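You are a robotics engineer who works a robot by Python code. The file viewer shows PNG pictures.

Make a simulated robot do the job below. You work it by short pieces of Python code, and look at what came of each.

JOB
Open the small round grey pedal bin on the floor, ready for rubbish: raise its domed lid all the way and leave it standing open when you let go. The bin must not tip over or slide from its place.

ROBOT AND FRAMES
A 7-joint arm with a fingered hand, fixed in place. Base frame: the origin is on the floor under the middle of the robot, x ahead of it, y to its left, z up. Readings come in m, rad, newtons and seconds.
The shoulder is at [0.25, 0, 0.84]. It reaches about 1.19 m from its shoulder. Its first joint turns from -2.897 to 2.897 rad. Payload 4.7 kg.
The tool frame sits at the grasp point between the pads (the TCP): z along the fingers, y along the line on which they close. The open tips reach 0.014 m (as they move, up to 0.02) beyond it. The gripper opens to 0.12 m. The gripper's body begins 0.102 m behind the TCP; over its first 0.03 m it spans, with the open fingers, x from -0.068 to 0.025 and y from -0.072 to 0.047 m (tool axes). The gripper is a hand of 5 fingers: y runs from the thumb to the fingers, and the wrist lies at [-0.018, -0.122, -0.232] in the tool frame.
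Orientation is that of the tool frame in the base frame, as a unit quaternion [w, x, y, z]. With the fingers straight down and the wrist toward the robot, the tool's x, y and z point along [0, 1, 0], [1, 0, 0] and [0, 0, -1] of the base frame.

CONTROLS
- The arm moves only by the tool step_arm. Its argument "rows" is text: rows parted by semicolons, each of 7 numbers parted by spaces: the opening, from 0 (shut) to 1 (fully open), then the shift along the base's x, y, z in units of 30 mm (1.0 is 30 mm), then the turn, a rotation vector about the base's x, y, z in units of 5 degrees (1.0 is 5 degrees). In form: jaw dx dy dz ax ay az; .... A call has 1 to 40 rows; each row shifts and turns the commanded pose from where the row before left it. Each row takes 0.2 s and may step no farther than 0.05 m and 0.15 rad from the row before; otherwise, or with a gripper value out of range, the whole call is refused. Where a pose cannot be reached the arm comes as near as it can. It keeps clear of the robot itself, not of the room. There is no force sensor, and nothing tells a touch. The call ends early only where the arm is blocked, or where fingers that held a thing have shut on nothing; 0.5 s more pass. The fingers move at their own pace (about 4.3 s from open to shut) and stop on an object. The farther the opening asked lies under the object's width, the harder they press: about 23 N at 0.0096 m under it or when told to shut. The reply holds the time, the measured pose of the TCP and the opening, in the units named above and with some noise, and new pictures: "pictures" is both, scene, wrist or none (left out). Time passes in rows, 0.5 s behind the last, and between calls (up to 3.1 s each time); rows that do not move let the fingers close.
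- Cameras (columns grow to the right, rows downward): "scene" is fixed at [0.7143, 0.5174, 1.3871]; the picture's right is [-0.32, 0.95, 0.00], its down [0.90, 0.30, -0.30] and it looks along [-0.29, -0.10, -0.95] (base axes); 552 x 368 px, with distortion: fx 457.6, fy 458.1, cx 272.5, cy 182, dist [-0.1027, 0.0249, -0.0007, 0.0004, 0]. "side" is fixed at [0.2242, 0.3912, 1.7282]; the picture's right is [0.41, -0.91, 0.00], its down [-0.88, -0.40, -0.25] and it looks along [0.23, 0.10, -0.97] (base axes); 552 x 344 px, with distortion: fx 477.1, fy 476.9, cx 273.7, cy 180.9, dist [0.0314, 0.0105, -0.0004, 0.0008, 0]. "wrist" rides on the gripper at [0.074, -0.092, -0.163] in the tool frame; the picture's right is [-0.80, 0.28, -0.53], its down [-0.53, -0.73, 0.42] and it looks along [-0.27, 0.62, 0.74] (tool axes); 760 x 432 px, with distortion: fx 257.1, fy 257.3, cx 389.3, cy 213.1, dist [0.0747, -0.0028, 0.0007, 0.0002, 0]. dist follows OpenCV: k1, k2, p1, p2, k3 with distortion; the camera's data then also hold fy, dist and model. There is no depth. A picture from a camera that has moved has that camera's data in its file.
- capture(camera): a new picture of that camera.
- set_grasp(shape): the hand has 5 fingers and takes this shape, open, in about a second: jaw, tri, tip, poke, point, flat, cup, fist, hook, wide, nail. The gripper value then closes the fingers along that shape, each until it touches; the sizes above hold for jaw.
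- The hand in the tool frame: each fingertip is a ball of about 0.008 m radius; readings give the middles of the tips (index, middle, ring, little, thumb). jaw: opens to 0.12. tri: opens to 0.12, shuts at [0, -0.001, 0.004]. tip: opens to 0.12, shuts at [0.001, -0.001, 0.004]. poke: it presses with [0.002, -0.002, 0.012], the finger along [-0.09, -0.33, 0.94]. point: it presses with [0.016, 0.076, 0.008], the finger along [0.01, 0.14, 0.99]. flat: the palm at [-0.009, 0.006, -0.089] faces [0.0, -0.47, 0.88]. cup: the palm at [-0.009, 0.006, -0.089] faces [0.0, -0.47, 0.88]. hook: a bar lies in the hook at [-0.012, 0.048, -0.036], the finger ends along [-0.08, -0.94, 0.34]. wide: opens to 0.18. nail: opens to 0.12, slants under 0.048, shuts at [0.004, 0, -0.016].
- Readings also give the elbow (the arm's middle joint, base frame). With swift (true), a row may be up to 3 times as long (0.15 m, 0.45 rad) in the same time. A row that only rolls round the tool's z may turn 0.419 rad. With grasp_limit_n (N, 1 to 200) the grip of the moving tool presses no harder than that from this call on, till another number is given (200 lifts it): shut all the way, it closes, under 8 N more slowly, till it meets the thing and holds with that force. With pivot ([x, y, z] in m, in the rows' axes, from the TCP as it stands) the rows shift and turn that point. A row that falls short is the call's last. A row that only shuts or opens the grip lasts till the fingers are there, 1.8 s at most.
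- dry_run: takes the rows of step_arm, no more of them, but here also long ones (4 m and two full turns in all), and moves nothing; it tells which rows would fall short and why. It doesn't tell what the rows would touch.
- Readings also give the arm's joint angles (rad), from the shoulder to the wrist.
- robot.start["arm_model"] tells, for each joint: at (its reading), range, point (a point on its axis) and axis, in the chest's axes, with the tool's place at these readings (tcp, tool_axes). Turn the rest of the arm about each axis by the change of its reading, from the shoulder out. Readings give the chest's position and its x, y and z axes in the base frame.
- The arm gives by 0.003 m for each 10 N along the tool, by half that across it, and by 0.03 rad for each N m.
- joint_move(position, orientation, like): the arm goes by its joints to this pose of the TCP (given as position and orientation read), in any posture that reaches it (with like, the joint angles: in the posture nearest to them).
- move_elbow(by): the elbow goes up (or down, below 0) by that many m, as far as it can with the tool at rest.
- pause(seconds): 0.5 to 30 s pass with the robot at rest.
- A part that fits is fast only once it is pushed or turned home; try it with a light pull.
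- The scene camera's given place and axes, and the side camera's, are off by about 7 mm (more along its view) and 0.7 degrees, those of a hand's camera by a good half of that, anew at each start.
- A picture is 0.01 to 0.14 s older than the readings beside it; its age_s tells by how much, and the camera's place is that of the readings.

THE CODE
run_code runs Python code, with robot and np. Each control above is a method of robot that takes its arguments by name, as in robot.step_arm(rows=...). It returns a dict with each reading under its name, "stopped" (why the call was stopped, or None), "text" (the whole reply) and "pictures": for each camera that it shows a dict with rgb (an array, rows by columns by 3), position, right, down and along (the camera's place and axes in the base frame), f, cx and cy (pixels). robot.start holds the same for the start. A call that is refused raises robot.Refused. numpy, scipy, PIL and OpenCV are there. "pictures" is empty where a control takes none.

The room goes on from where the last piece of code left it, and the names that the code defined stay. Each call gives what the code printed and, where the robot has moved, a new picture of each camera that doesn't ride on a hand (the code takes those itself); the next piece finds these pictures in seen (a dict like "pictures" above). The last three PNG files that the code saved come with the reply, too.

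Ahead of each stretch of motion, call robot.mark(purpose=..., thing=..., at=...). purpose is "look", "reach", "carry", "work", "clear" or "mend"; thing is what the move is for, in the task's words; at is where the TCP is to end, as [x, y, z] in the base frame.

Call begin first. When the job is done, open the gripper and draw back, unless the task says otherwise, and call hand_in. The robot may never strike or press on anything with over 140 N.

Request:
begin()

```text
The code runs in /workdir/runs/start0.
clock: 0.0
position: [0.4484, 0.1972, 0.7641]
orientation: [0.0, 0.708, 0.706, 0.0]
finger_gap: 0.1197
shape: jaw
fingertips: [[0.0067, 0.0684, 0.0043], [-0.0131, 0.0684, 0.0049], [-0.0335, 0.0694, 0.0004], [-0.0505, 0.0668, -0.0224], [-0.0001, -0.0688, 0.0024]]
joint angles: [-1.171, -1.042, 0.976, 2.248, -0.817, 0.864, 1.691]
elbow: [0.177, -0.1706, 1.2082]
chest position: [0.2506, 0.0002, 0.8409]
chest axes: [[1.0, -0.0002, -0.0001], [0.0002, 1.0, 0.0], [0.0001, 0.0, 1.0]]
at 0 s; pictures: scene, side
```

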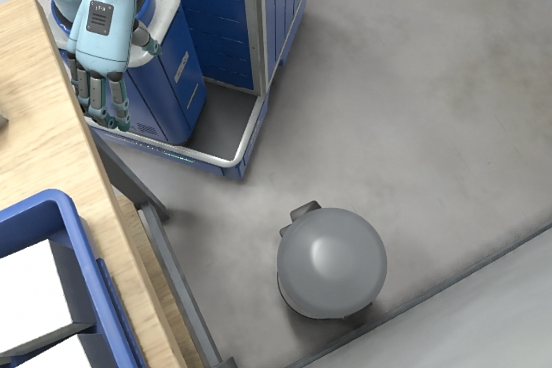

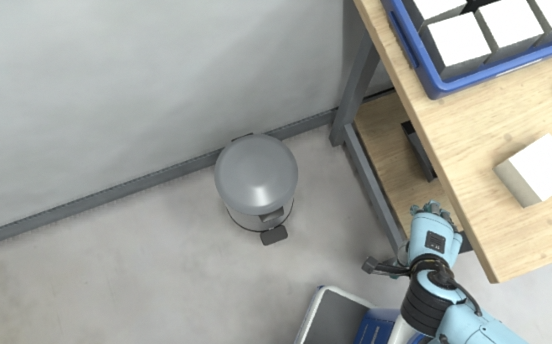

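```python
import cv2
from PIL import Image
print(robot.start.keys())
print(robot.start['text'])
print(robot.start['arm_model'])
P={}
for c in ['scene','side','wrist']:
    r=robot.capture(camera=c)
    p=r['pictures'][c]
    P[c]=p
    print(c,{k:v for k,v in p.items() if k!='rgb'})
def crop(p,box,s,name):
    im=Image.fromarray(p['rgb']).crop(box)
    im=im.resize((im.width*s,im.height*s),Image.BICUBIC); im.save(name)
crop(P['scene'],(260,185,410,345),6,'a.png')
crop(P['side'],(195,115,325,260),6,'b.png')
Image.fromarray(P['wrist']['rgb']).save('c.png')
```

```text
dict_keys(['stopped', 'text', 'clock', 'position', 'orientation', 'finger_gap', 'shape', 'fingertips', 'joint angles', 'elbow', 'chest position', 'chest axes', 'pictures', 'arm_model'])
clock: 0.0
position: [0.4484, 0.1972, 0.7641]
orientation: [0.0, 0.708, 0.706, 0.0]
finger_gap: 0.1197
shape: jaw
fingertips: [[0.0067, 0.0684, 0.0043], [-0.0131, 0.0684, 0.0049], [-0.0335, 0.0694, 0.0004], [-0.0505, 0.0668, -0.0224], [-0.0001, -0.0688, 0.0024]]
joint angles: [-1.171, -1.042, 0.976, 2.248, -0.817, 0.864, 1.691]
elbow: [0.177, -0.1706, 1.2082]
chest position: [0.2506, 0.0002, 0.8409]
chest axes: [[1.0, -0.0002, -0.0001], [0.0002, 1.0, 0.0], [0.0001, 0.0, 1.0]]
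{'at': [-1.17199, -1.04144, 0.97546, 2.24764, -0.81716, 0.86446, 1.69122], 'range': [[-2.86234, 2.86234], [-1.46608, 2.05949], [-0.45379, 1.65806], [0.03491, 2.56563], [-2.86234, 2.86234], [-2.00713, 2.00713], [-3.00197, 3.00197]], 'point': [[-0.0001, 0.0, -0.1599], [-0.0001, 0.0, 0.0001], [-0.0818, -0.1939, 0.1232], [-0.0716, -0.1697, 0.3693], [-0.0181, -0.0427, 0.3247], [0.0755, 0.1792, 0.1561], [0.1176, 0.1792, 0.1002]], 'axis': [[0.0001, 0.0, -1.0], [-0.9215, 0.3883, -0.0001], [-0.9215, 0.3883, -0.0001], [-0.9215, 0.3883, -0.0001], [0.3182, 0.7549, -0.5735], [-0.793, -0.1196, -0.5974], [0.6018, -0.0005, -0.7987]], 'slides': [False, False, False, False, False, False, False], 'tcp': [0.1979, 0.197, -0.0762], 'tool_axes': [[0.0007, 1.0, -0.0001], [1.0, -0.0007, -0.0001], [-0.0001, -0.0001, -1.0]]}
scene {'position': array([0.7143, 0.5174, 1.3871]), 'right': array([-0.3153,  0.949 ,  0.    ]), 'down': array([ 0.9044,  0.3005, -0.3029]), 'along': array([-0.2874, -0.0955, -0.953 ]), 'f': 457.6, 'cx': 272.5, 'cy': 182.0, 'fy': 458.1, 'dist': array([-0.1027,  0.0249, -0.0007,  0.0004,  0.    ]), 'model': 'radial', 'age_s': 0.034}
side {'position': array([0.2242, 0.3912, 1.7282]), 'right': array([ 0.4085, -0.9127,  0.    ]), 'down': array([-0.8826, -0.395 , -0.2549]), 'along': array([ 0.2327,  0.1041, -0.967 ]), 'f': 477.1, 'cx': 273.7, 'cy': 180.9, 'fy': 476.9, 'dist': array([ 0.0314,  0.0105, -0.0004,  0.0008,  0.    ]), 'model': 'radial', 'age_s': 0.033}
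wrist {'position': array([0.3567, 0.2727, 0.9277]), 'right': array([ 0.2782, -0.804 ,  0.5255]), 'down': array([-0.7325, -0.5315, -0.4254]), 'along': array([ 0.6213, -0.2666, -0.7368]), 'f': 257.1, 'cx': 389.3, 'cy': 213.1, 'fy': 257.3, 'dist': array([ 0.0747, -0.0028,  0.0007,  0.0002,  0.    ]), 'model': 'radial', 'age_s': 0.029}
at 0 s; pictures: a.png, b.png, c.png
```

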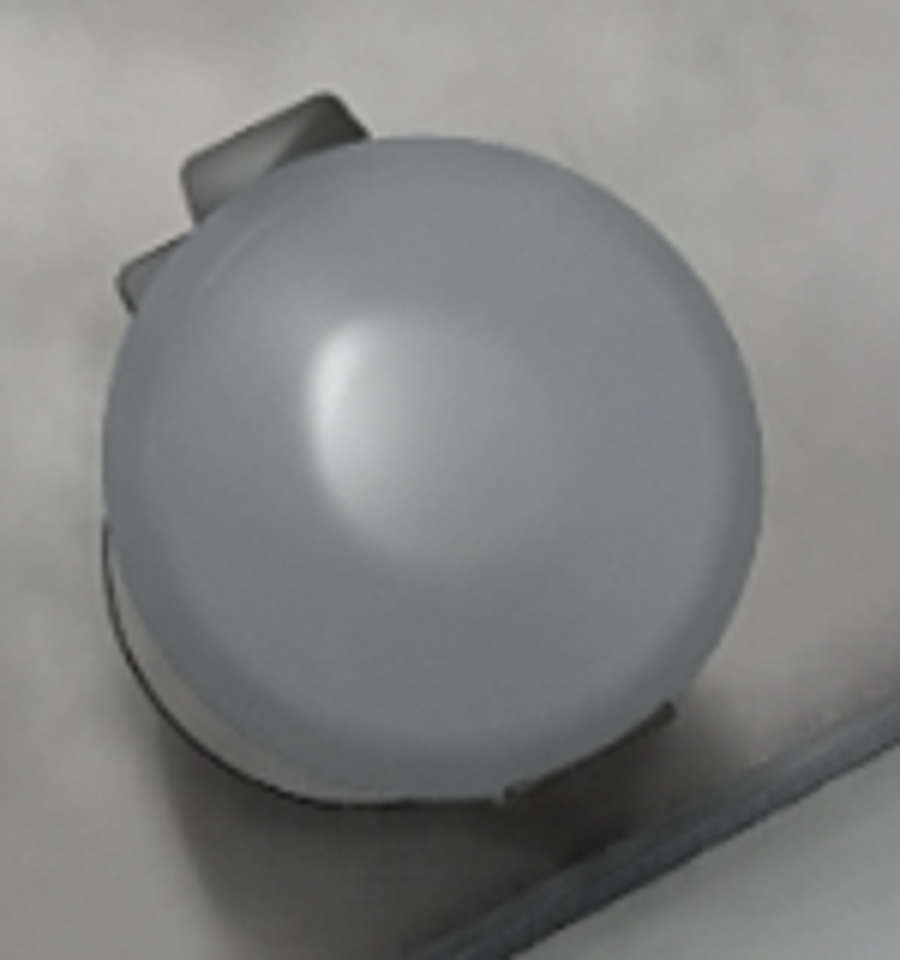

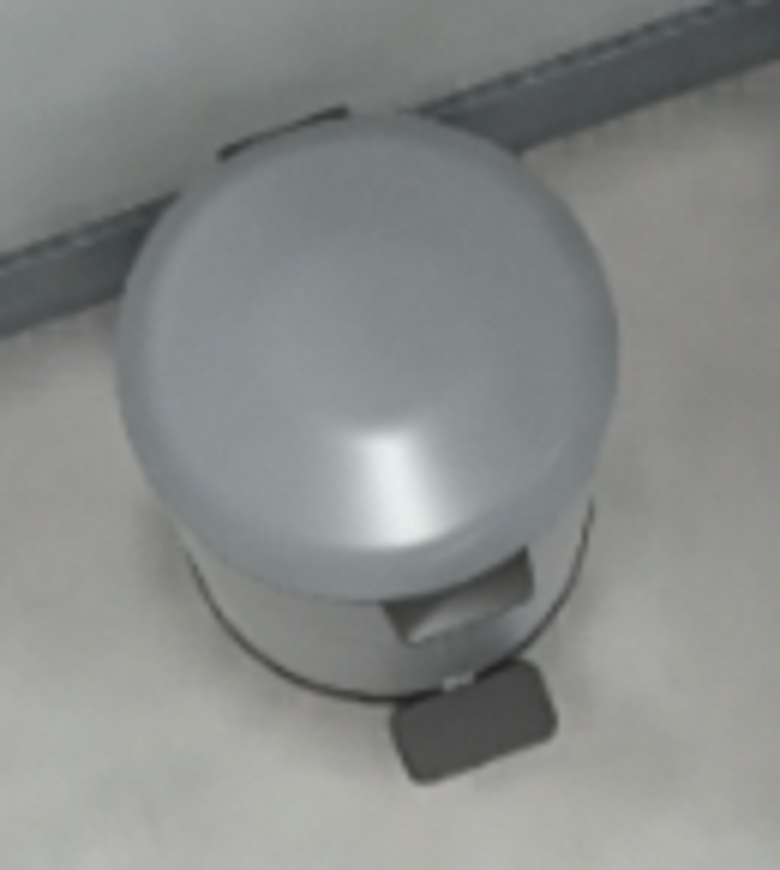

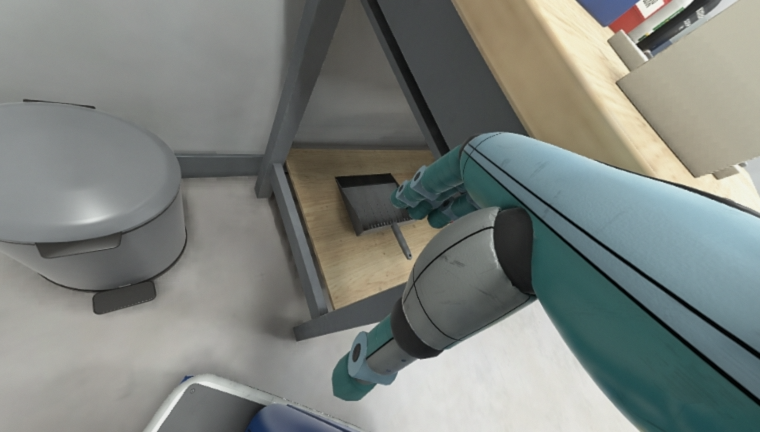

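```python
def avg(c,n=6):
    ps=[robot.capture(camera=c)['pictures'][c] for i in range(n)]
    p=dict(ps[-1]); p['rgb']=np.mean([q['rgb'].astype(float) for q in ps],0).round().astype(np.uint8); return p
for c in P: P[c]=avg(c)
def KR(p):
    K=np.array([[p['f'],0,p['cx']],[0,p['fy'],p['cy']],[0,0,1.]]); R=np.array([p['right'],p['down'],p['along']]); return K,R
def ray(p,uv):
    K,R=KR(p)
    n=cv2.undistortPoints(np.array([[uv]],float),K,np.array(p['dist']))[0,0]
    d=R.T@np.array([n[0],n[1],1]); return np.array(p['position']),d/np.linalg.norm(d)
def proj(p,X):
    K,R=KR(p); X=np.atleast_2d(np.array(X,float))
    Xc=(X-p['position'])@R.T
    return cv2.projectPoints(Xc,np.zeros(3),np.zeros(3),K,np.array(p['dist']))[0][:,0]
def tri(obs):
    A=np.zeros((3,3));b=np.zeros(3);rs=[ray(p,uv) for p,uv in obs]
    for o,d in rs:
        M=np.eye(3)-np.outer(d,d);A+=M;b+=M@o
    X=np.linalg.solve(A,b)
    return X,[round(float(np.linalg.norm(np.cross(X-o,d))),4) for o,d in rs]
def onz(p,uv,z):
    o,d=ray(p,uv); return o+d*(z-o[2])/d[2]
def crop(p,box,s,name,gain=1):
    im=Image.fromarray(np.clip(p['rgb'].astype(float)*gain,0,255).astype(np.uint8)).crop(box)
    im=im.resize((im.width*s,im.height*s),Image.BICUBIC); im.save(name)
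crop(P['scene'],(260,185,410,345),6,'a.png',1.4)
crop(P['side'],(195,115,325,260),6,'b.png',1.4)
crop(P['wrist'],(0,85,200,325),4,'c.png',1.4)
```

```text
at 0 s; pictures: a.png, b.png, c.png
```

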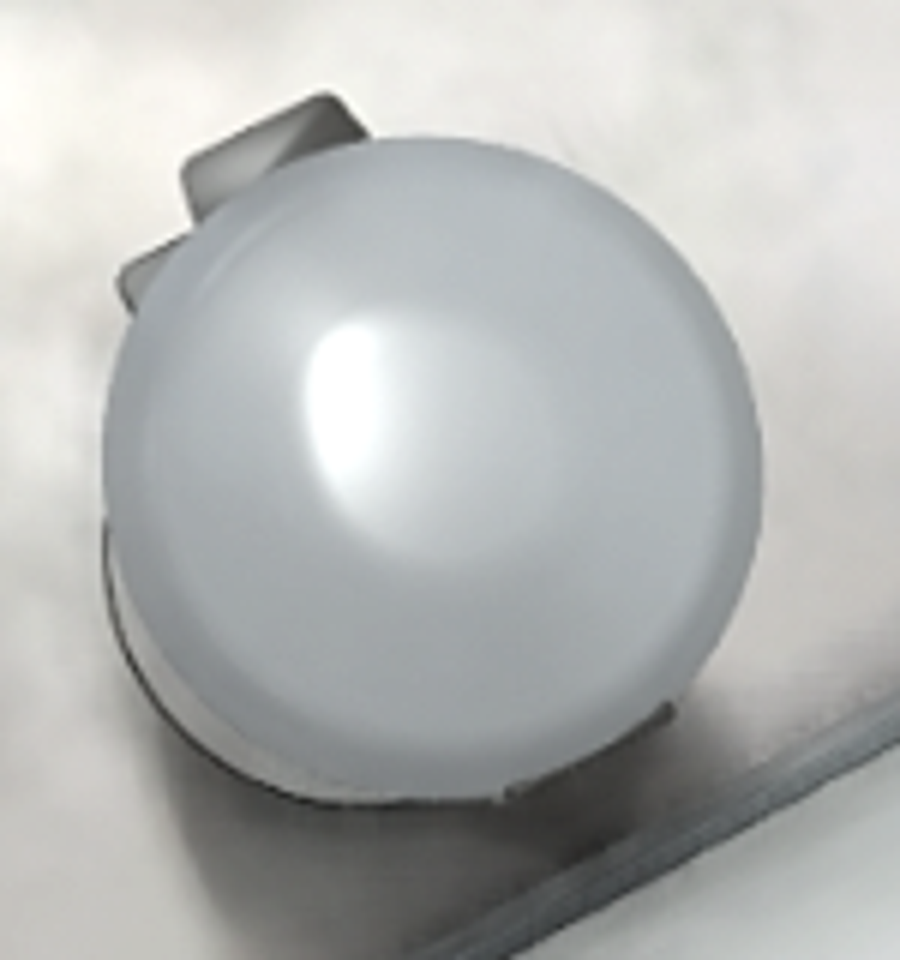

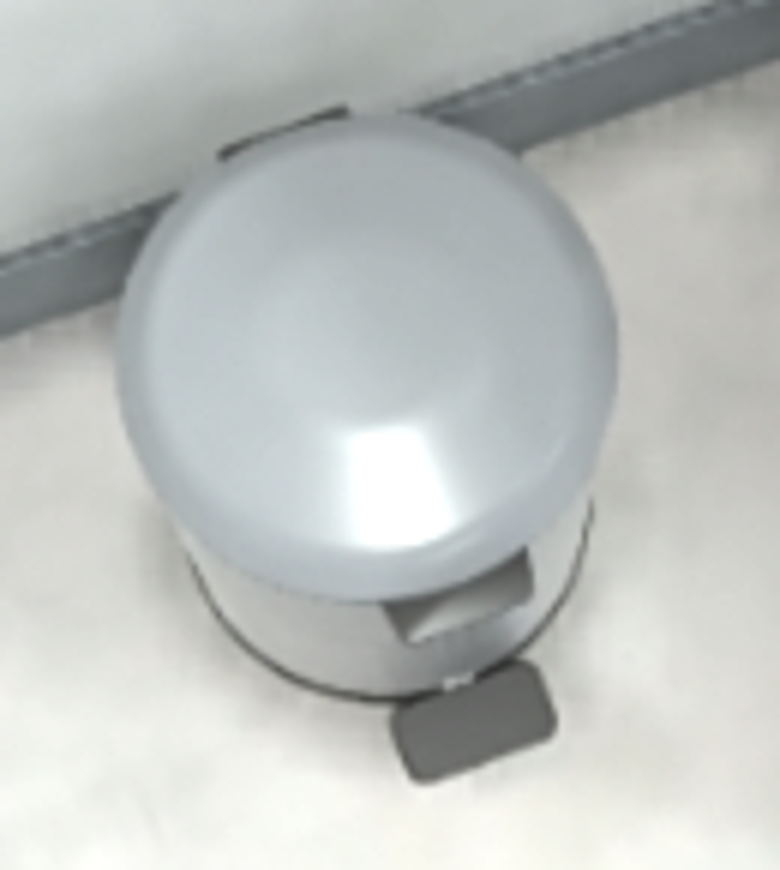

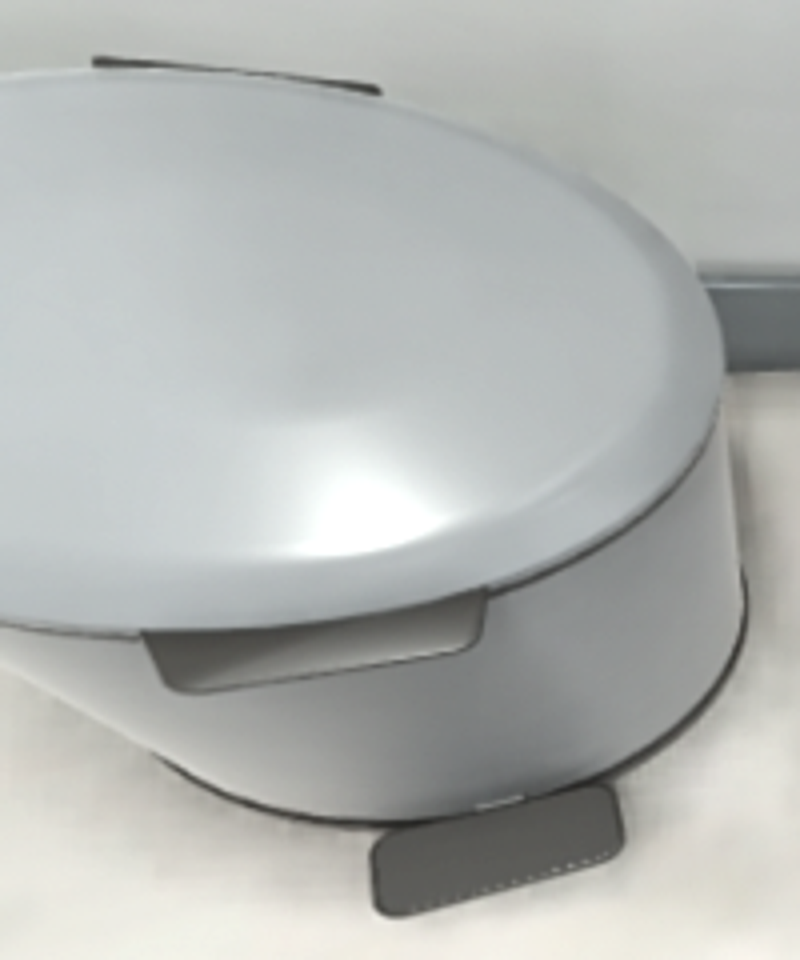

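```python
np.set_printoptions(precision=4,suppress=True)
S=lambda x,y:(P['scene'],(260+x/6-.5,185+y/6-.5))
D=lambda x,y:(P['side'],(195+x/6-.5,115+y/6-.5))
W=lambda x,y:(P['wrist'],(0+x/4-.5,85+y/4-.5))
pts={'tabL':[S(332,87),D(405,648),W(176,697)],
'tabR':[S(176,163),D(537,597),W(480,645)],
'tabLroot':[S(371,139),D(381,601),W(140,631)],
'tabRroot':[S(195,226),D(526,547),W(490,587)],
'hingeL':[S(678,714),D(217,152),W(93,57)],
'hingeR':[S(508,803),D(347,105),W(380,86)],
'pedR':[S(112,272),D(563,733),W(630,855)],
'pedL':[D(413,790),W(376,925)]}
for k,o in pts.items():
    print(k,tri(o), [tri([o[i],o[j]])[0] for i,j in [(0,1),(0,2),(1,2)]] if len(o)==3 else '')
# base ring
ring=[onz(*D(*q),0.005) for q in [(192,562),(230,635),(290,683),(350,702),(540,645),(580,580),(594,510)]]
print(np.array(ring))
def circ(Q):
    Q=np.array(Q);A=np.c_[2*Q[:,:2],np.ones(len(Q))];s=np.linalg.lstsq(A,(Q[:,:2]**2).sum(1),rcond=None)[0];return s[:2],np.sqrt(s[2]+s[0]**2+s[1]**2)
print(circ(ring))
for z in (0.36,0.38,0.4,0.42,0.44):
    print(z,circ([onz(*S(*q),z) for q in [(430,136),(600,184),(720,310),(763,480),(735,620),(103,460),(135,315),(240,742),(440,799)]]),
    circ([onz(*D(*q),z) for q in [(118,360),(160,218),(380,114),(520,160),(618,350),(580,490),(340,601),(200,540)]]))
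print('wall',[onz(P['side'],q,0) for q in [(0,241),(100,205),(200,169),(320,125)]])
print('wall',[onz(P['scene'],q,0) for q in [(290,364),(420,293),(550,221)]])
```

```text
tabL (array([0.4205, 0.5174, 0.3732]), [0.0051, 0.0033, 0.0037]) [array([0.4213, 0.5185, 0.3868]), array([0.4183, 0.5185, 0.3683]), array([0.4234, 0.518 , 0.3632])]
tabR (array([0.4681, 0.4701, 0.3774]), [0.0046, 0.0034, 0.0031]) [array([0.4687, 0.4714, 0.3893]), array([0.4662, 0.471 , 0.3728]), array([0.4712, 0.47  , 0.3683])]
tabLroot (array([0.4354, 0.5377, 0.3758]), [0.0045, 0.004, 0.0031]) [array([0.4368, 0.5382, 0.3894]), array([0.433 , 0.5394, 0.3699]), array([0.4376, 0.5374, 0.3705])]
tabRroot (array([0.4886, 0.4845, 0.375 ]), [0.0045, 0.0036, 0.0032]) [array([0.489 , 0.4858, 0.3881]), array([0.4867, 0.4853, 0.3708]), array([0.4924, 0.4852, 0.3639])]
hingeL (array([0.6068, 0.7053, 0.3794]), [0.0043, 0.0051, 0.0033]) [array([0.6057, 0.7019, 0.4017]), array([0.6046, 0.7063, 0.3759]), array([0.6121, 0.7088, 0.3694])]
hingeR (array([0.6551, 0.6562, 0.3808]), [0.0036, 0.0055, 0.0032]) [array([0.6533, 0.6533, 0.4035]), array([0.6527, 0.6567, 0.3777]), array([0.6613, 0.6601, 0.3696])]
pedR (array([0.4565, 0.4417, 0.0764]), [0.0073, 0.0032, 0.0053]) [array([0.4564, 0.4445, 0.0916]), array([0.4546, 0.4427, 0.0688]), array([0.4617, 0.4414, 0.0518])]
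pedL (array([0.3944, 0.5073, 0.0564]), [0.0019, 0.0019]) 
[[0.4732 0.6928 0.005 ]
 [0.4418 0.6521 0.005 ]
 [0.43   0.6063 0.005 ]
 [0.4343 0.5682 0.005 ]
 [0.5133 0.4773 0.005 ]
 [0.5601 0.4712 0.005 ]
 [0.6038 0.4809 0.005 ]]
(array([0.5561, 0.5974]), np.float64(0.12636473936953627))
0.36 (array([0.539 , 0.5994]), np.float64(0.12469427009019354)) (array([0.5536, 0.5968]), np.float64(0.12541268290023067))
0.38 (array([0.5424, 0.5978]), np.float64(0.12226618577337192)) (array([0.5488, 0.5937]), np.float64(0.1235794321634915))
0.4 (array([0.5458, 0.5962]), np.float64(0.11983810145655614)) (array([0.544 , 0.5907]), np.float64(0.12174618142675406))
0.42 (array([0.5492, 0.5946]), np.float64(0.11741001713973759)) (array([0.5391, 0.5877]), np.float64(0.11991293069001656))
0.44 (array([0.5527, 0.593 ]), np.float64(0.11498193282291799)) (array([0.5343, 0.5847]), np.float64(0.11807967995327924))
wall [array([0.0349, 1.3827, 0.    ]), array([0.2948, 1.1237, 0.    ]), array([0.5689, 0.8497, 0.    ]), array([0.9169, 0.5053, 0.    ])]
wall [array([0.7993, 0.5984, 0.    ]), array([0.4879, 0.9083, 0.    ]), array([0.14  , 1.2658, 0.    ])]
at 0 s; pictures: none, as the robot has not moved
```

```python
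crop(P['scene'],(0,0,330,260),4,'a.png',1.2)
crop(P['side'],(280,100,552,344),4,'b.png',1.2)
crop(P['wrist'],(130,100,480,432),3,'c.png',1.2)
from scipy.spatial.transform import Rotation as Rot
from scipy.optimize import least_squares
am=robot.start['arm_model']; CH=np.array([0.2503,0,0.8405])
def fk(q):
    R=np.eye(3);t=np.zeros(3);pts=[]
    for i in range(7):
        a=np.array(am['axis'][i]);p=np.array(am['point'][i])
        pts.append(R@p+t+CH)
        Ri=Rot.from_rotvec(a/np.linalg.norm(a)*(q[i]-am['at'][i])).as_matrix()
        t=R@(p-Ri@p)+t;R=R@Ri
    return R@np.array(am['tcp'])+t+CH,R@np.array(am['tool_axes']).T,np.array(pts)
rng=np.array(am['range'])
def ik(p,R,q0):
    def f(q):
        a,b,_=fk(q);return np.r_[(a-p)*10,Rot.from_matrix(b@R.T).as_rotvec()*3,(q-q0)*0.02]
    s=least_squares(f,np.clip(q0,rng[:,0]+1e-3,rng[:,1]-1e-3),bounds=(rng[:,0],rng[:,1]));return s.x,np.abs(s.fun[:6]).max()
def Rup(az,p):
    az,p=np.radians([az,p]);h=np.array([np.cos(az),np.sin(az),0]);Z=np.array([0,0,1.])
    z=np.cos(p)*h-np.sin(p)*Z;y=-np.sin(p)*h-np.cos(p)*Z
    return np.c_[np.cross(y,z),y,z]
def q2R(q): return Rot.from_quat([q[1],q[2],q[3],q[0]]).as_matrix()
p0=np.array(robot.start['position']);R0=q2R(robot.start['orientation']);q0=np.array(am['at'])
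for az in (45,65,85):
    R1=Rup(az,20);p1=np.array([0.43,0.47,0.36]);q=q0.copy()
    rv=Rot.from_matrix(R1@R0.T).as_rotvec();print(az,np.degrees(np.linalg.norm(rv)))
    for s in np.linspace(0,1,11)[1:]:
        q,e=ik(p0+(p1-p0)*s,Rot.from_rotvec(rv*s).as_matrix()@R0,q)
        print(round(s,1),q.round(2),round(e,3),fk(q)[2][[3,5]].round(2).tolist())
```

```text
45 143.33317875071404
0.1 [-1.17 -1.03  1.13  2.17 -0.79  0.8   1.97] 0.0 [[0.19, -0.13, 1.2], [0.33, 0.2, 0.96]]
0.2 [-1.18 -1.04  1.28  2.09 -0.77  0.73  2.23] 0.0 [[0.21, -0.1, 1.19], [0.34, 0.21, 0.92]]
0.3 [-1.19 -1.05  1.45  2.   -0.74  0.66  2.49] 0.0 [[0.22, -0.07, 1.17], [0.34, 0.23, 0.88]]
0.4 [-1.21 -1.08  1.63  1.89 -0.72  0.59  2.75] 0.0 [[0.23, -0.05, 1.14], [0.34, 0.24, 0.84]]
0.5 [-1.19 -0.92  1.66  1.82 -0.72  0.44  3.  ] 0.112 [[0.25, 0.0, 1.14], [0.35, 0.26, 0.8]]
0.6 [-1.12 -0.73  1.66  1.72 -0.54  0.27  3.  ] 0.381 [[0.28, 0.05, 1.13], [0.38, 0.27, 0.77]]
0.7 [-1.1  -0.51  1.66  1.64 -0.31  0.06  3.  ] 0.573 [[0.3, 0.11, 1.12], [0.39, 0.28, 0.73]]
0.8 [-1.36  0.05  1.35  1.7   0.71 -0.45  2.53] 0.0 [[0.31, 0.25, 1.08], [0.32, 0.31, 0.65]]
0.9 [-1.41  0.13  1.47  1.5   0.71 -0.48  2.81] 0.0 [[0.29, 0.27, 1.03], [0.31, 0.33, 0.6]]
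1.0 [-1.45  0.19  1.63  1.22  0.79 -0.5   3.  ] 0.0 [[0.28, 0.27, 0.98], [0.29, 0.36, 0.55]]
65 127.65095728703628
0.1 [-1.15 -1.01  1.11  2.17 -0.77  0.78  1.9 ] 0.0 [[0.19, -0.13, 1.21], [0.34, 0.2, 0.96]]
0.2 [-1.14 -0.99  1.24  2.1  -0.73  0.69  2.1 ] 0.0 [[0.21, -0.09, 1.2], [0.35, 0.21, 0.93]]
0.3 [-1.13 -0.97  1.39  2.01 -0.68  0.59  2.29] 0.0 [[0.22, -0.06, 1.18], [0.36, 0.23, 0.89]]
0.4 [-1.12 -0.96  1.53  1.91 -0.63  0.49  2.47] 0.0 [[0.24, -0.03, 1.16], [0.37, 0.24, 0.85]]
0.5 [-1.13 -0.91  1.66  1.81 -0.62  0.37  2.69] 0.0 [[0.25, 0.0, 1.14], [0.37, 0.25, 0.8]]
0.6 [-1.12 -0.7   1.66  1.74 -0.71  0.19  3.  ] 0.066 [[0.28, 0.06, 1.13], [0.38, 0.26, 0.76]]
0.7 [-1.09 -0.5   1.66  1.64 -0.52  0.02  3.  ] 0.223 [[0.31, 0.11, 1.11], [0.39, 0.27, 0.72]]
0.8 [-1.2  -0.18  1.58  1.61  0.25 -0.3   2.55] 0.001 [[0.32, 0.19, 1.08], [0.36, 0.28, 0.66]]
0.9 [-1.25 -0.05  1.66  1.43  0.18 -0.4   2.87] 0.0 [[0.32, 0.22, 1.03], [0.35, 0.3, 0.61]]
1.0 [-1.33  0.14  1.66  1.27  0.32 -0.49  3.  ] 0.117 [[0.31, 0.25, 0.99], [0.33, 0.33, 0.56]]
85 112.67982118872769
0.1 [-1.14 -0.99  1.09  2.17 -0.76  0.77  1.85] 0.0 [[0.19, -0.12, 1.21], [0.34, 0.2, 0.96]]
0.2 [-1.1  -0.94  1.21  2.1  -0.69  0.66  1.98] 0.0 [[0.21, -0.08, 1.21], [0.36, 0.22, 0.93]]
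0.3 [-1.08 -0.89  1.32  2.02 -0.62  0.55  2.1 ] 0.0 [[0.23, -0.04, 1.2], [0.37, 0.23, 0.89]]
0.4 [-1.06 -0.82  1.43  1.93 -0.53  0.42  2.2 ] 0.0 [[0.25, -0.0, 1.18], [0.39, 0.24, 0.85]]
0.5 [-1.04 -0.74  1.52  1.84 -0.42  0.29  2.26] 0.0 [[0.27, 0.03, 1.16], [0.4, 0.25, 0.81]]
0.6 [-1.04 -0.56  1.55  1.77 -0.23  0.11  2.26] 0.0 [[0.3, 0.08, 1.15], [0.4, 0.26, 0.76]]
0.7 [-1.04 -0.22  1.41  1.77 -0.38 -0.15  2.58] 0.0 [[0.35, 0.16, 1.13], [0.41, 0.27, 0.71]]
0.8 [-1.05 -0.05  1.43  1.67 -0.41 -0.32  2.78] 0.0 [[0.37, 0.2, 1.09], [0.41, 0.27, 0.66]]
0.9 [-1.08  0.11  1.46  1.55 -0.4  -0.46  2.96] 0.0 [[0.38, 0.24, 1.04], [0.4, 0.28, 0.61]]
1.0 [-1.11  0.76  0.78  1.89 -0.27 -0.85  3.  ] 0.002 [[0.43, 0.37, 0.98], [0.4, 0.3, 0.55]]
at 0 s; pictures: a.png, b.png, c.png
```

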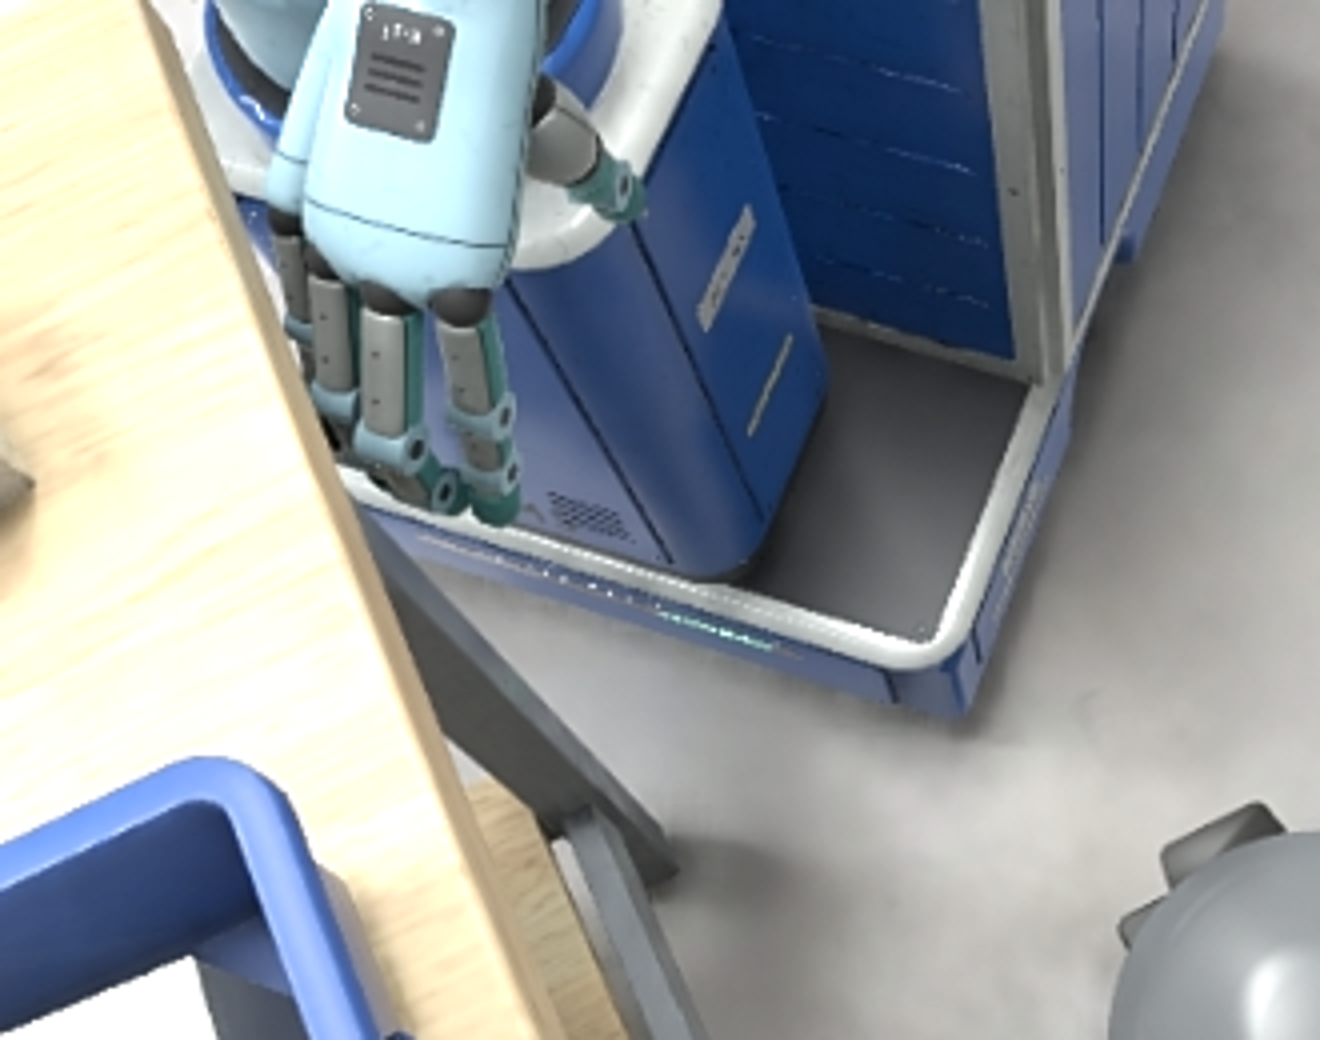

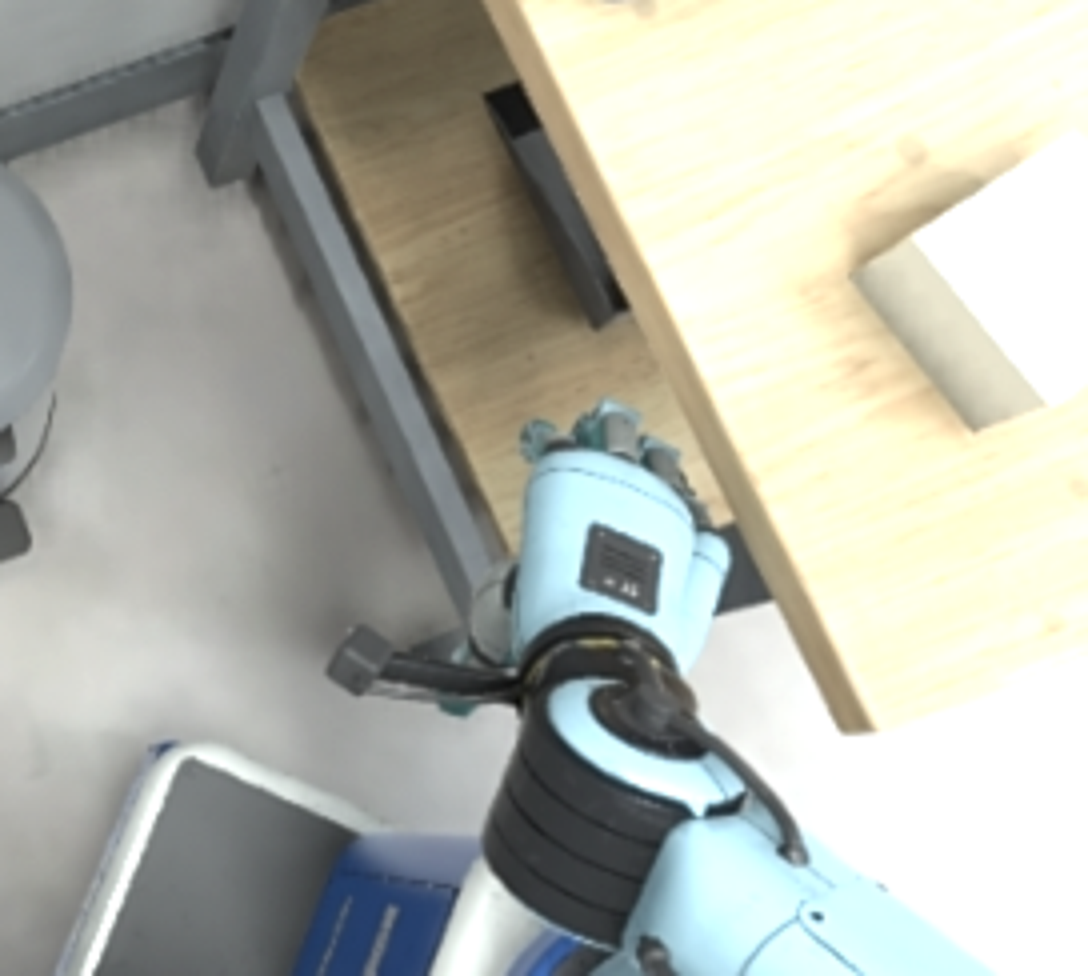

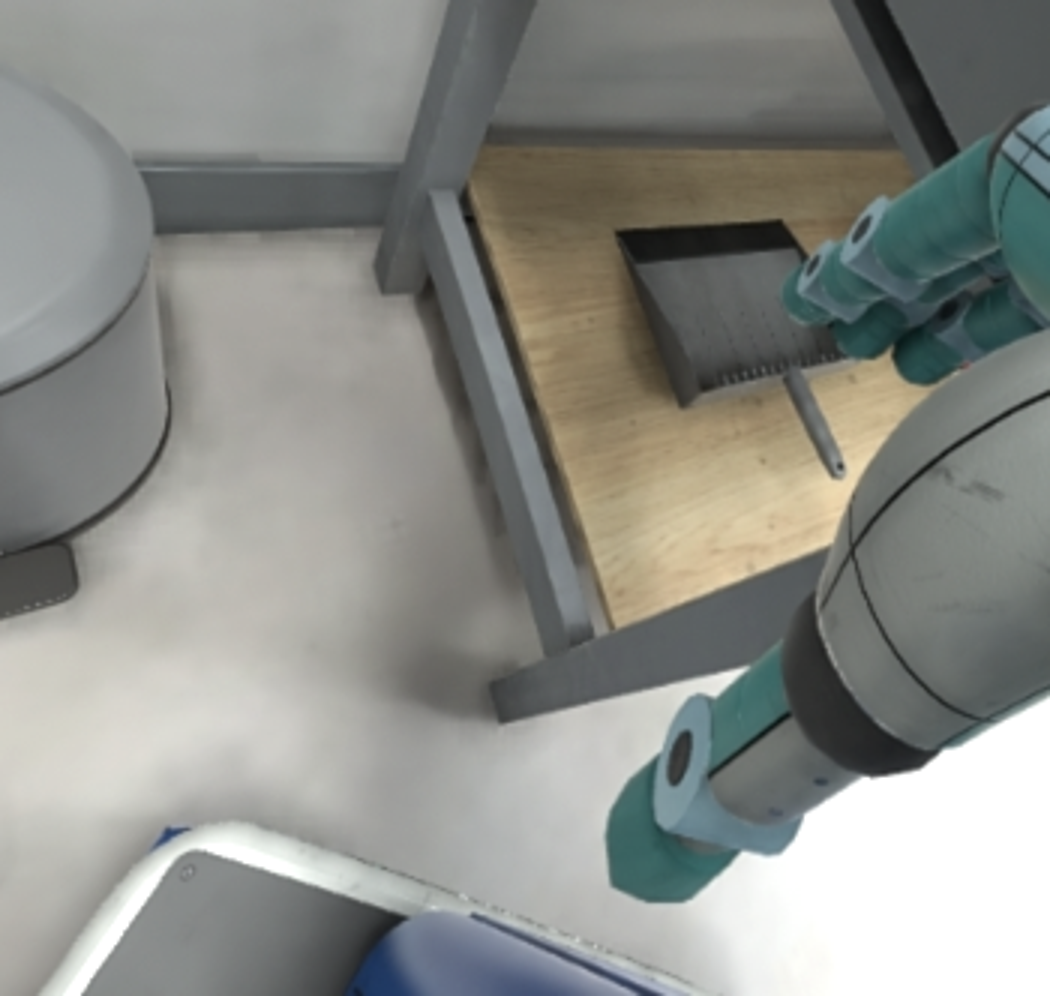

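```python
U=np.array([1,1,0])/2**.5;V=np.array([-1,1,0])/2**.5;Z=np.array([0,0,1.]);B=np.array([U,V,Z])
# bench top edge: intersect viewing planes
def plane(p,a,b):
    o,d1=ray(p,a);_,d2=ray(p,b);n=np.cross(d1,d2);return o,n/np.linalg.norm(n)
o,n=plane(P['scene'],(38,0),(179,367))
for uv in [(280+877/4,100+730/4),(280+517/4,100)]:
    o2,d=ray(P['side'],uv);X=o2+d*((o-o2)@n)/(d@n);print('bench',X,B@X)
print('tray corner',tri([(P['scene'],(925/4,640/4)),(P['side'],(280+190/4,100+757/4)),(P['wrist'],(130+188/3,100+850/3))]))
A_=np.array([0,0.6018,0.7987]);A_/=np.linalg.norm(A_);N_=np.array([0,A_[2],-A_[1]]);X_=np.array([1.,0,0])
def Rh(az,p,roll):
    az,p,roll=np.radians([az,p,roll]);h=np.array([np.cos(az),np.sin(az),0]);l=np.cross(Z,h)
    a=np.cos(p)*h-np.sin(p)*Z;up=np.sin(p)*h+np.cos(p)*Z
    x=np.cos(roll)*l+np.sin(roll)*up;n=np.cos(roll)*up-np.sin(roll)*l
    return np.c_[x,n,a]@np.c_[X_,N_,A_].T
TIP=np.array([0.016,0.075,0.0])
hp=np.array([[0.007,0.076,0.01],[-0.035,0.08,0.0],[-0.06,0.075,-0.022],[-0.069,0.04,-0.08],[-0.069,0.0,-0.03],[-0.06,-0.04,-0.15],[0.09,-0.1,-0.17],[0,-0.075,0.005]])
for az,pt,ro in [(45,40,90),(40,40,115),(45,42,115),(35,45,120)]:
    R1=Rh(az,pt,ro);tip=B.T@np.array([0.62,0.035,0.37]);p1=tip-R1@TIP
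    d=R1@np.array([0.01,0.14,0.99])
    q1,e=ik(p1,R1,np.array([-1.6,0.4,1.2,1.6,0.6,-0.8,1.8]))
    print((az,pt,ro),'turn',np.degrees(Rot.from_matrix(R1@R0.T).magnitude()).round(),'distal',(B@d).round(2),q1.round(2),round(e,4),fk(q1)[2][[3,5]].round(2).tolist())
    for s in np.linspace(0,1,7):
        p,R,J=fk(q0+(q1-q0)*s);H=(hp@R.T+p)@B.T
        print('   ',round(s,2),p.round(3),'min v',H[:,1].min().round(3),'max u',H[:,0].max().round(3),'min z',H[:,2].min().round(3),(B@J[5]).round(2))
    q=q1
    for th in (0,30,60,90,105):
        t=np.radians(th);tip=B.T@np.array([0.925-0.25*np.cos(t),0.035,0.365+0.25*np.sin(t)])
        q,e=ik(tip-R1@TIP,R1,q);print('      th',th,q.round(2),round(e,4))
```

```text
bench [0.4022 0.0866 0.9632] [ 0.3456 -0.2232  0.9632]
bench [0.6416 0.3179 0.9528] [ 0.6785 -0.2289  0.9528]
tray corner (array([0.3385, 0.2654, 0.2124]), [0.0077, 0.0049, 0.0028])
(45, 40, 90) turn 65.0 distal [ 0.68  0.48 -0.55] [-1.67  0.48  1.27  1.6   0.77 -1.01  1.76] 0.0001 [[0.22, 0.34, 0.97], [0.22, 0.3, 0.54]]
    0.0 [0.448 0.197 0.764] min v -0.273 max u 0.515 min z 0.754 [ 0.36 -0.1   1.  ]
    0.17 [0.379 0.306 0.707] min v -0.151 max u 0.544 min z 0.677 [ 0.41 -0.06  0.96]
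    0.33 [0.318 0.401 0.654] min v -0.051 max u 0.564 min z 0.605 [ 0.44 -0.02  0.9 ]
    0.5 [0.282 0.475 0.596] min v 0.023 max u 0.587 min z 0.534 [0.45 0.03 0.82]
    0.67 [0.277 0.518 0.525] min v 0.063 max u 0.61 min z 0.457 [0.44 0.06 0.73]
    0.83 [0.299 0.518 0.449] min v 0.065 max u 0.625 min z 0.382 [0.41 0.07 0.63]
    1.0 [0.34  0.474 0.387] min v 0.015 max u 0.621 min z 0.323 [0.37 0.05 0.54]
      th 0 [-1.54  0.51  1.23  1.53  0.69 -0.98  1.69] 0.0
      th 30 [-1.48  0.24  1.1   1.77  0.71 -0.85  1.55] 0.0001
      th 60 [-1.34  0.17  0.92  1.78  0.73 -0.65  1.33] 0.0001
      th 90 [-1.22  0.32  0.76  1.6   0.78 -0.48  1.14] 0.0001
      th 105 [-1.18  0.45  0.68  1.47  0.81 -0.41  1.06] 0.0001
(40, 40, 115) turn 89.0 distal [ 0.84  0.36 -0.4 ] [-1.71  0.44  1.28  1.54  0.94 -0.94  2.13] 0.0001 [[0.2, 0.34, 0.98], [0.2, 0.33, 0.55]]
    0.0 [0.448 0.197 0.764] min v -0.273 max u 0.515 min z 0.754 [ 0.36 -0.1   1.  ]
    0.17 [0.377 0.313 0.712] min v -0.146 max u 0.544 min z 0.681 [ 0.41 -0.06  0.96]
    0.33 [0.316 0.415 0.666] min v -0.038 max u 0.566 min z 0.611 [ 0.44 -0.01  0.91]
    0.5 [0.283 0.496 0.612] min v 0.045 max u 0.592 min z 0.544 [0.46 0.04 0.83]
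    0.67 [0.283 0.543 0.543] min v 0.095 max u 0.617 min z 0.468 [0.45 0.07 0.74]
    0.83 [0.31  0.542 0.468] min v 0.083 max u 0.631 min z 0.39 [0.42 0.09 0.64]
    1.0 [0.353 0.492 0.407] min v 0.043 max u 0.623 min z 0.324 [0.38 0.09 0.55]
      th 0 [-1.59  0.48  1.24  1.47  0.86 -0.91  2.06] 0.0
      th 30 [-1.53  0.23  1.11  1.7   0.9  -0.8   1.9 ] 0.0001
      th 60 [-1.39  0.18  0.92  1.71  0.96 -0.64  1.65] 0.0001
      th 90 [-1.27  0.34  0.74  1.54  1.04 -0.5   1.41] 0.0001
      th 105 [-1.22  0.48  0.65  1.42  1.09 -0.44  1.31] 0.0001
(45, 42, 115) turn 86.0 distal [ 0.79  0.43 -0.43] [-1.66  0.4   1.3   1.57  0.8  -0.93  2.14] 0.0001 [[0.22, 0.33, 0.99], [0.22, 0.31, 0.56]]
    0.0 [0.448 0.197 0.764] min v -0.273 max u 0.515 min z 0.754 [ 0.36 -0.1   1.  ]
    0.17 [0.382 0.308 0.71 ] min v -0.152 max u 0.544 min z 0.68 [ 0.4  -0.06  0.96]
    0.33 [0.323 0.404 0.662] min v -0.05 max u 0.565 min z 0.609 [ 0.44 -0.02  0.9 ]
    0.5 [0.29  0.481 0.608] min v 0.029 max u 0.588 min z 0.541 [0.45 0.03 0.83]
    0.67 [0.287 0.527 0.541] min v 0.076 max u 0.611 min z 0.467 [0.45 0.06 0.74]
    0.83 [0.311 0.53  0.469] min v 0.072 max u 0.626 min z 0.392 [0.42 0.07 0.65]
    1.0 [0.352 0.488 0.408] min v 0.038 max u 0.622 min z 0.326 [0.38 0.07 0.56]
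      th 0 [-1.54  0.44  1.26  1.5   0.72 -0.89  2.07] 0.0
      th 30 [-1.48  0.19  1.12  1.73  0.76 -0.76  1.91] 0.0001
      th 60 [-1.35  0.14  0.93  1.74  0.82 -0.58  1.68] 0.0001
      th 90 [-1.23  0.32  0.73  1.57  0.91 -0.42  1.45] 0.0002
      th 105 [-1.19  0.47  0.64  1.45  0.96 -0.36  1.35] 0.0001
(35, 45, 120) turn 95.0 distal [ 0.86  0.27 -0.44] [-1.69  0.42  1.21  1.56  1.04 -0.81  2.16] 0.0001 [[0.21, 0.34, 1.0], [0.21, 0.36, 0.57]]
    0.0 [0.448 0.197 0.764] min v -0.273 max u 0.515 min z 0.754 [ 0.36 -0.1   1.  ]
    0.17 [0.378 0.309 0.716] min v -0.148 max u 0.541 min z 0.684 [ 0.41 -0.06  0.97]
    0.33 [0.319 0.411 0.674] min v -0.041 max u 0.563 min z 0.619 [ 0.44 -0.01  0.91]
    0.5 [0.289 0.494 0.624] min v 0.045 max u 0.59 min z 0.555 [0.46 0.04 0.85]
    0.67 [0.291 0.545 0.557] min v 0.092 max u 0.617 min z 0.482 [0.46 0.08 0.76]
    0.83 [0.319 0.549 0.48 ] min v 0.079 max u 0.632 min z 0.402 [0.44 0.1  0.67]
    1.0 [0.362 0.5   0.413] min v 0.043 max u 0.624 min z 0.331 [0.4  0.11 0.57]
      th 0 [-1.58  0.47  1.17  1.49  0.98 -0.78  2.08] 0.0
      th 30 [-1.52  0.25  1.02  1.7   1.07 -0.69  1.88] 0.0001
      th 60 [-1.4   0.24  0.8   1.72  1.21 -0.57  1.57] 0.0002
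      th 90 [-1.28  0.43  0.58  1.57  1.38 -0.46  1.25] 0.0002
      th 105 [-1.23  0.58  0.47  1.45  1.47 -0.43  1.1 ] 0.0001
at 0 s; pictures: none, as the robot has not moved
```

```python
R1=Rh(40,41,115);tip=B.T@np.array([0.62,0.035,0.375]);p1=tip-R1@TIP
robot.mark(purpose='reach',thing='tab of the pedal bin lid',at=p1.round(3).tolist())
r=robot.set_grasp(shape='point');print(r['text'])
w1=avg('wrist');Image.fromarray(w1['rgb']).save('c.png')
```

```text
clock: 1.6
position: [0.4482, 0.1973, 0.7643]
orientation: [0.0, 0.708, 0.706, 0.0]
finger_gap: 0.0
shape: point
fingertips: [[0.0174, 0.0784, -0.001], [-0.0109, -0.0093, -0.0655], [-0.03, -0.0119, -0.0694], [-0.0449, -0.0142, -0.072], [0.0209, 0.0486, -0.0306]]
joint angles: [-1.173, -1.042, 0.976, 2.248, -0.817, 0.866, 1.693]
elbow: [0.177, -0.1706, 1.2082]
chest position: [0.2505, 0.0002, 0.8409]
chest axes: [[1.0, 0.0, -0.0001], [0.0, 1.0, 0.0], [0.0001, 0.0, 1.0]]
at 2 s; pictures: scene, side, c.png
```

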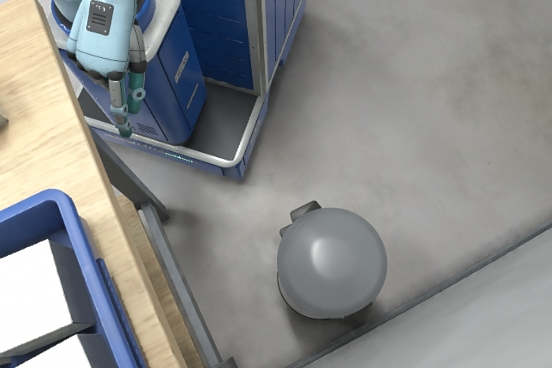

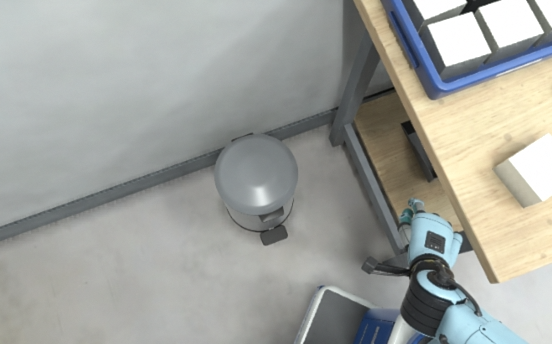

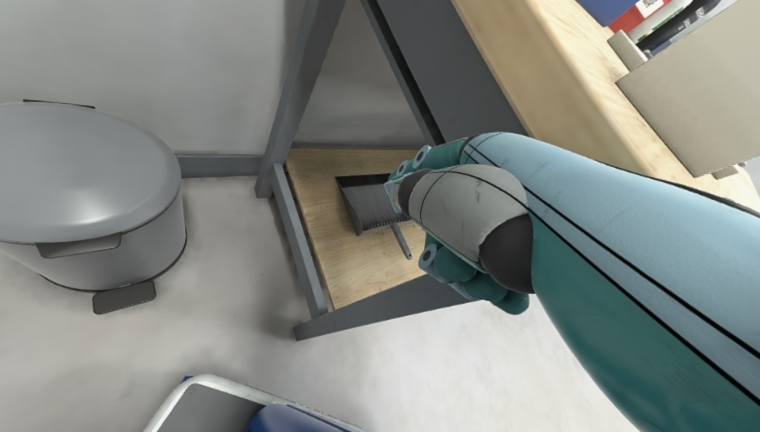

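```python
TIP=np.array([0.0174,0.0784,-0.001])
def R2q(R):
    q=Rot.from_matrix(R).as_quat();return [q[3],q[0],q[1],q[2]]
R1=Rh(40,41,115);tip=B.T@np.array([0.62,0.033,0.36]);p1=tip-R1@TIP
q1,e=ik(p1,R1,np.array([-1.7,0.5,1.2,1.6,0.9,-0.9,2.1]));print(q1,e)
robot.mark(purpose='reach',thing='tab of the pedal bin lid',at=p1.round(3).tolist())
r=robot.joint_move(position=p1.tolist(),orientation=R2q(R1),like=q1.tolist());print(r['text'])
w2=avg('wrist');Image.fromarray(w2['rgb']).resize((1520,864),Image.BICUBIC).save('c.png')
```

```text
[-1.7074  0.504   1.2104  1.571   0.9147 -0.9373  2.1582] 1.4416092540602157e-05
clock: 7.4
position: [0.3516, 0.493, 0.3978]
orientation: [-0.497, 0.786, 0.225, 0.293]
finger_gap: 0.1142
shape: point
fingertips: [[0.0159, 0.0734, -0.0006], [-0.0107, -0.0088, -0.0677], [-0.0302, -0.0104, -0.0749], [-0.0439, -0.0112, -0.0809], [0.0215, 0.0369, -0.0327]]
joint angles: [-1.705, 0.487, 1.229, 1.56, 0.916, -0.93, 2.149]
elbow: [0.2043, 0.3437, 0.9784]
chest position: [0.2505, 0.0003, 0.8409]
chest axes: [[1.0, 0.0, -0.0001], [0.0, 1.0, -0.0001], [0.0001, 0.0001, 1.0]]
at 7 s; pictures: scene, side, c.png
```

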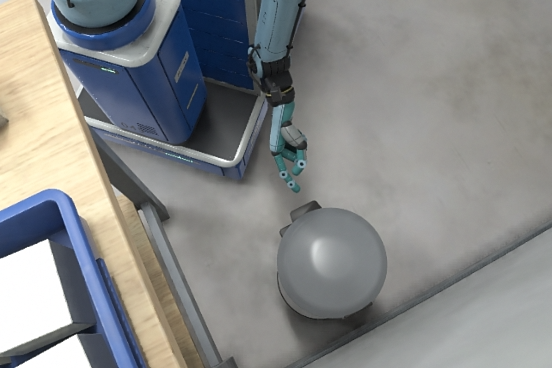

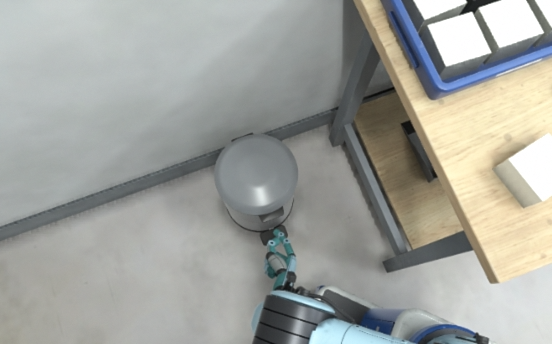

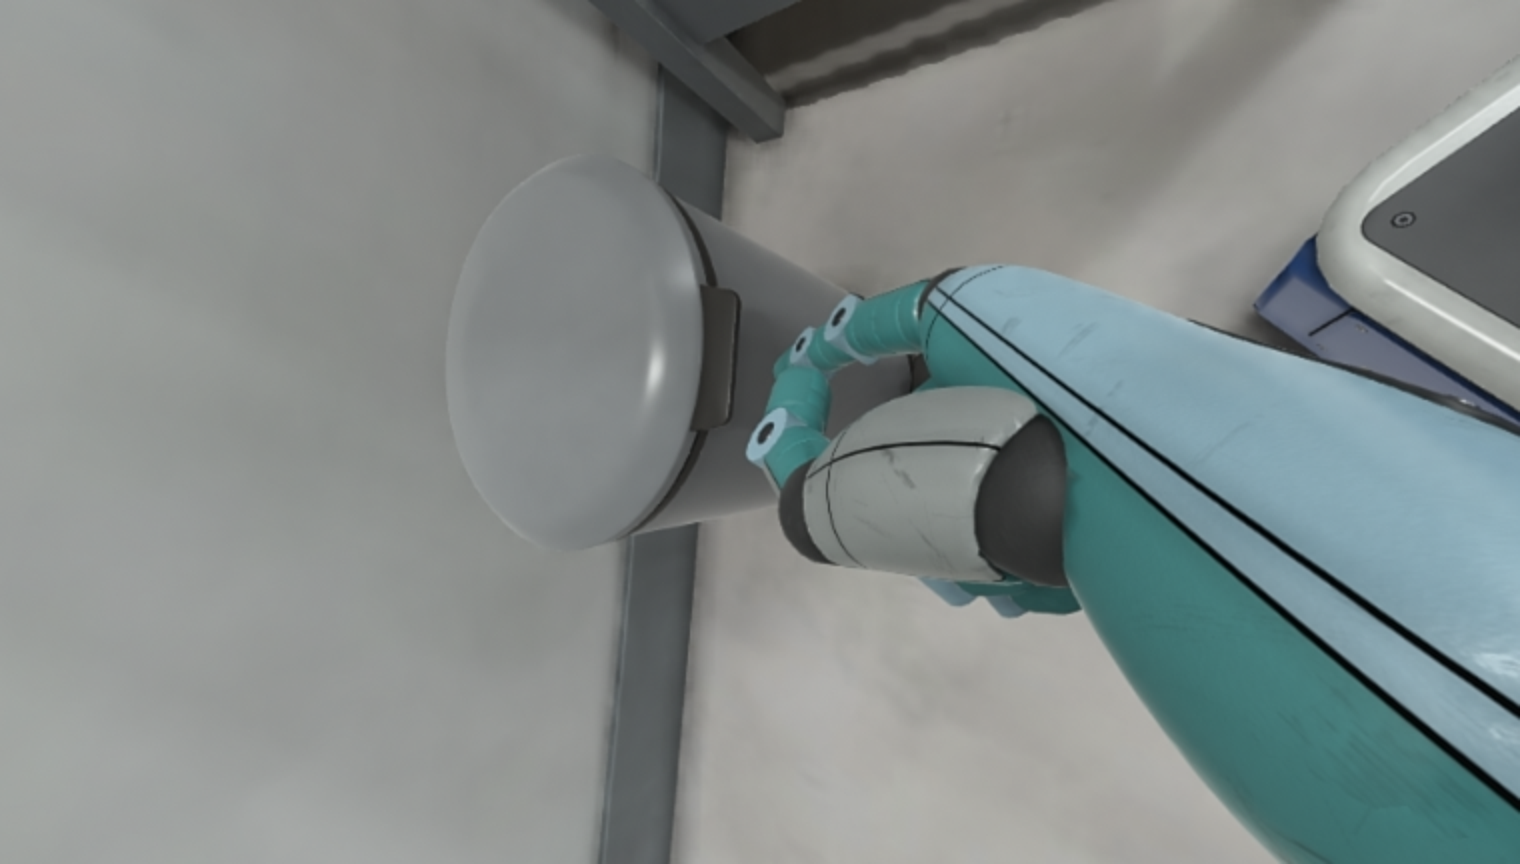

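```python
P2={c:avg(c) for c in ('scene','side')};P2['wrist']=w2
r2=r
def tipof(r): return np.array(r['position'])+q2R(r['orientation'])@np.array(r['fingertips'][0])
T2=tipof(r2);print(T2,B@T2,[proj(P2[c],T2) for c in P2])
crop(P2['scene'],(260,140,340,240),10,'a.png',1.3)
crop(P2['side'],(240,190,320,290),10,'b.png',1.3)
crop(w2,(310,110,450,250),7,'c.png',1.5)
```

```text
[0.4103 0.4637 0.3613] [0.618  0.0377 0.3613] [array([[291.6842, 190.4089]]), array([[277.1361, 234.9565]]), array([[400.3091, 189.1124]])]
at 7 s; pictures: a.png, b.png, c.png
```

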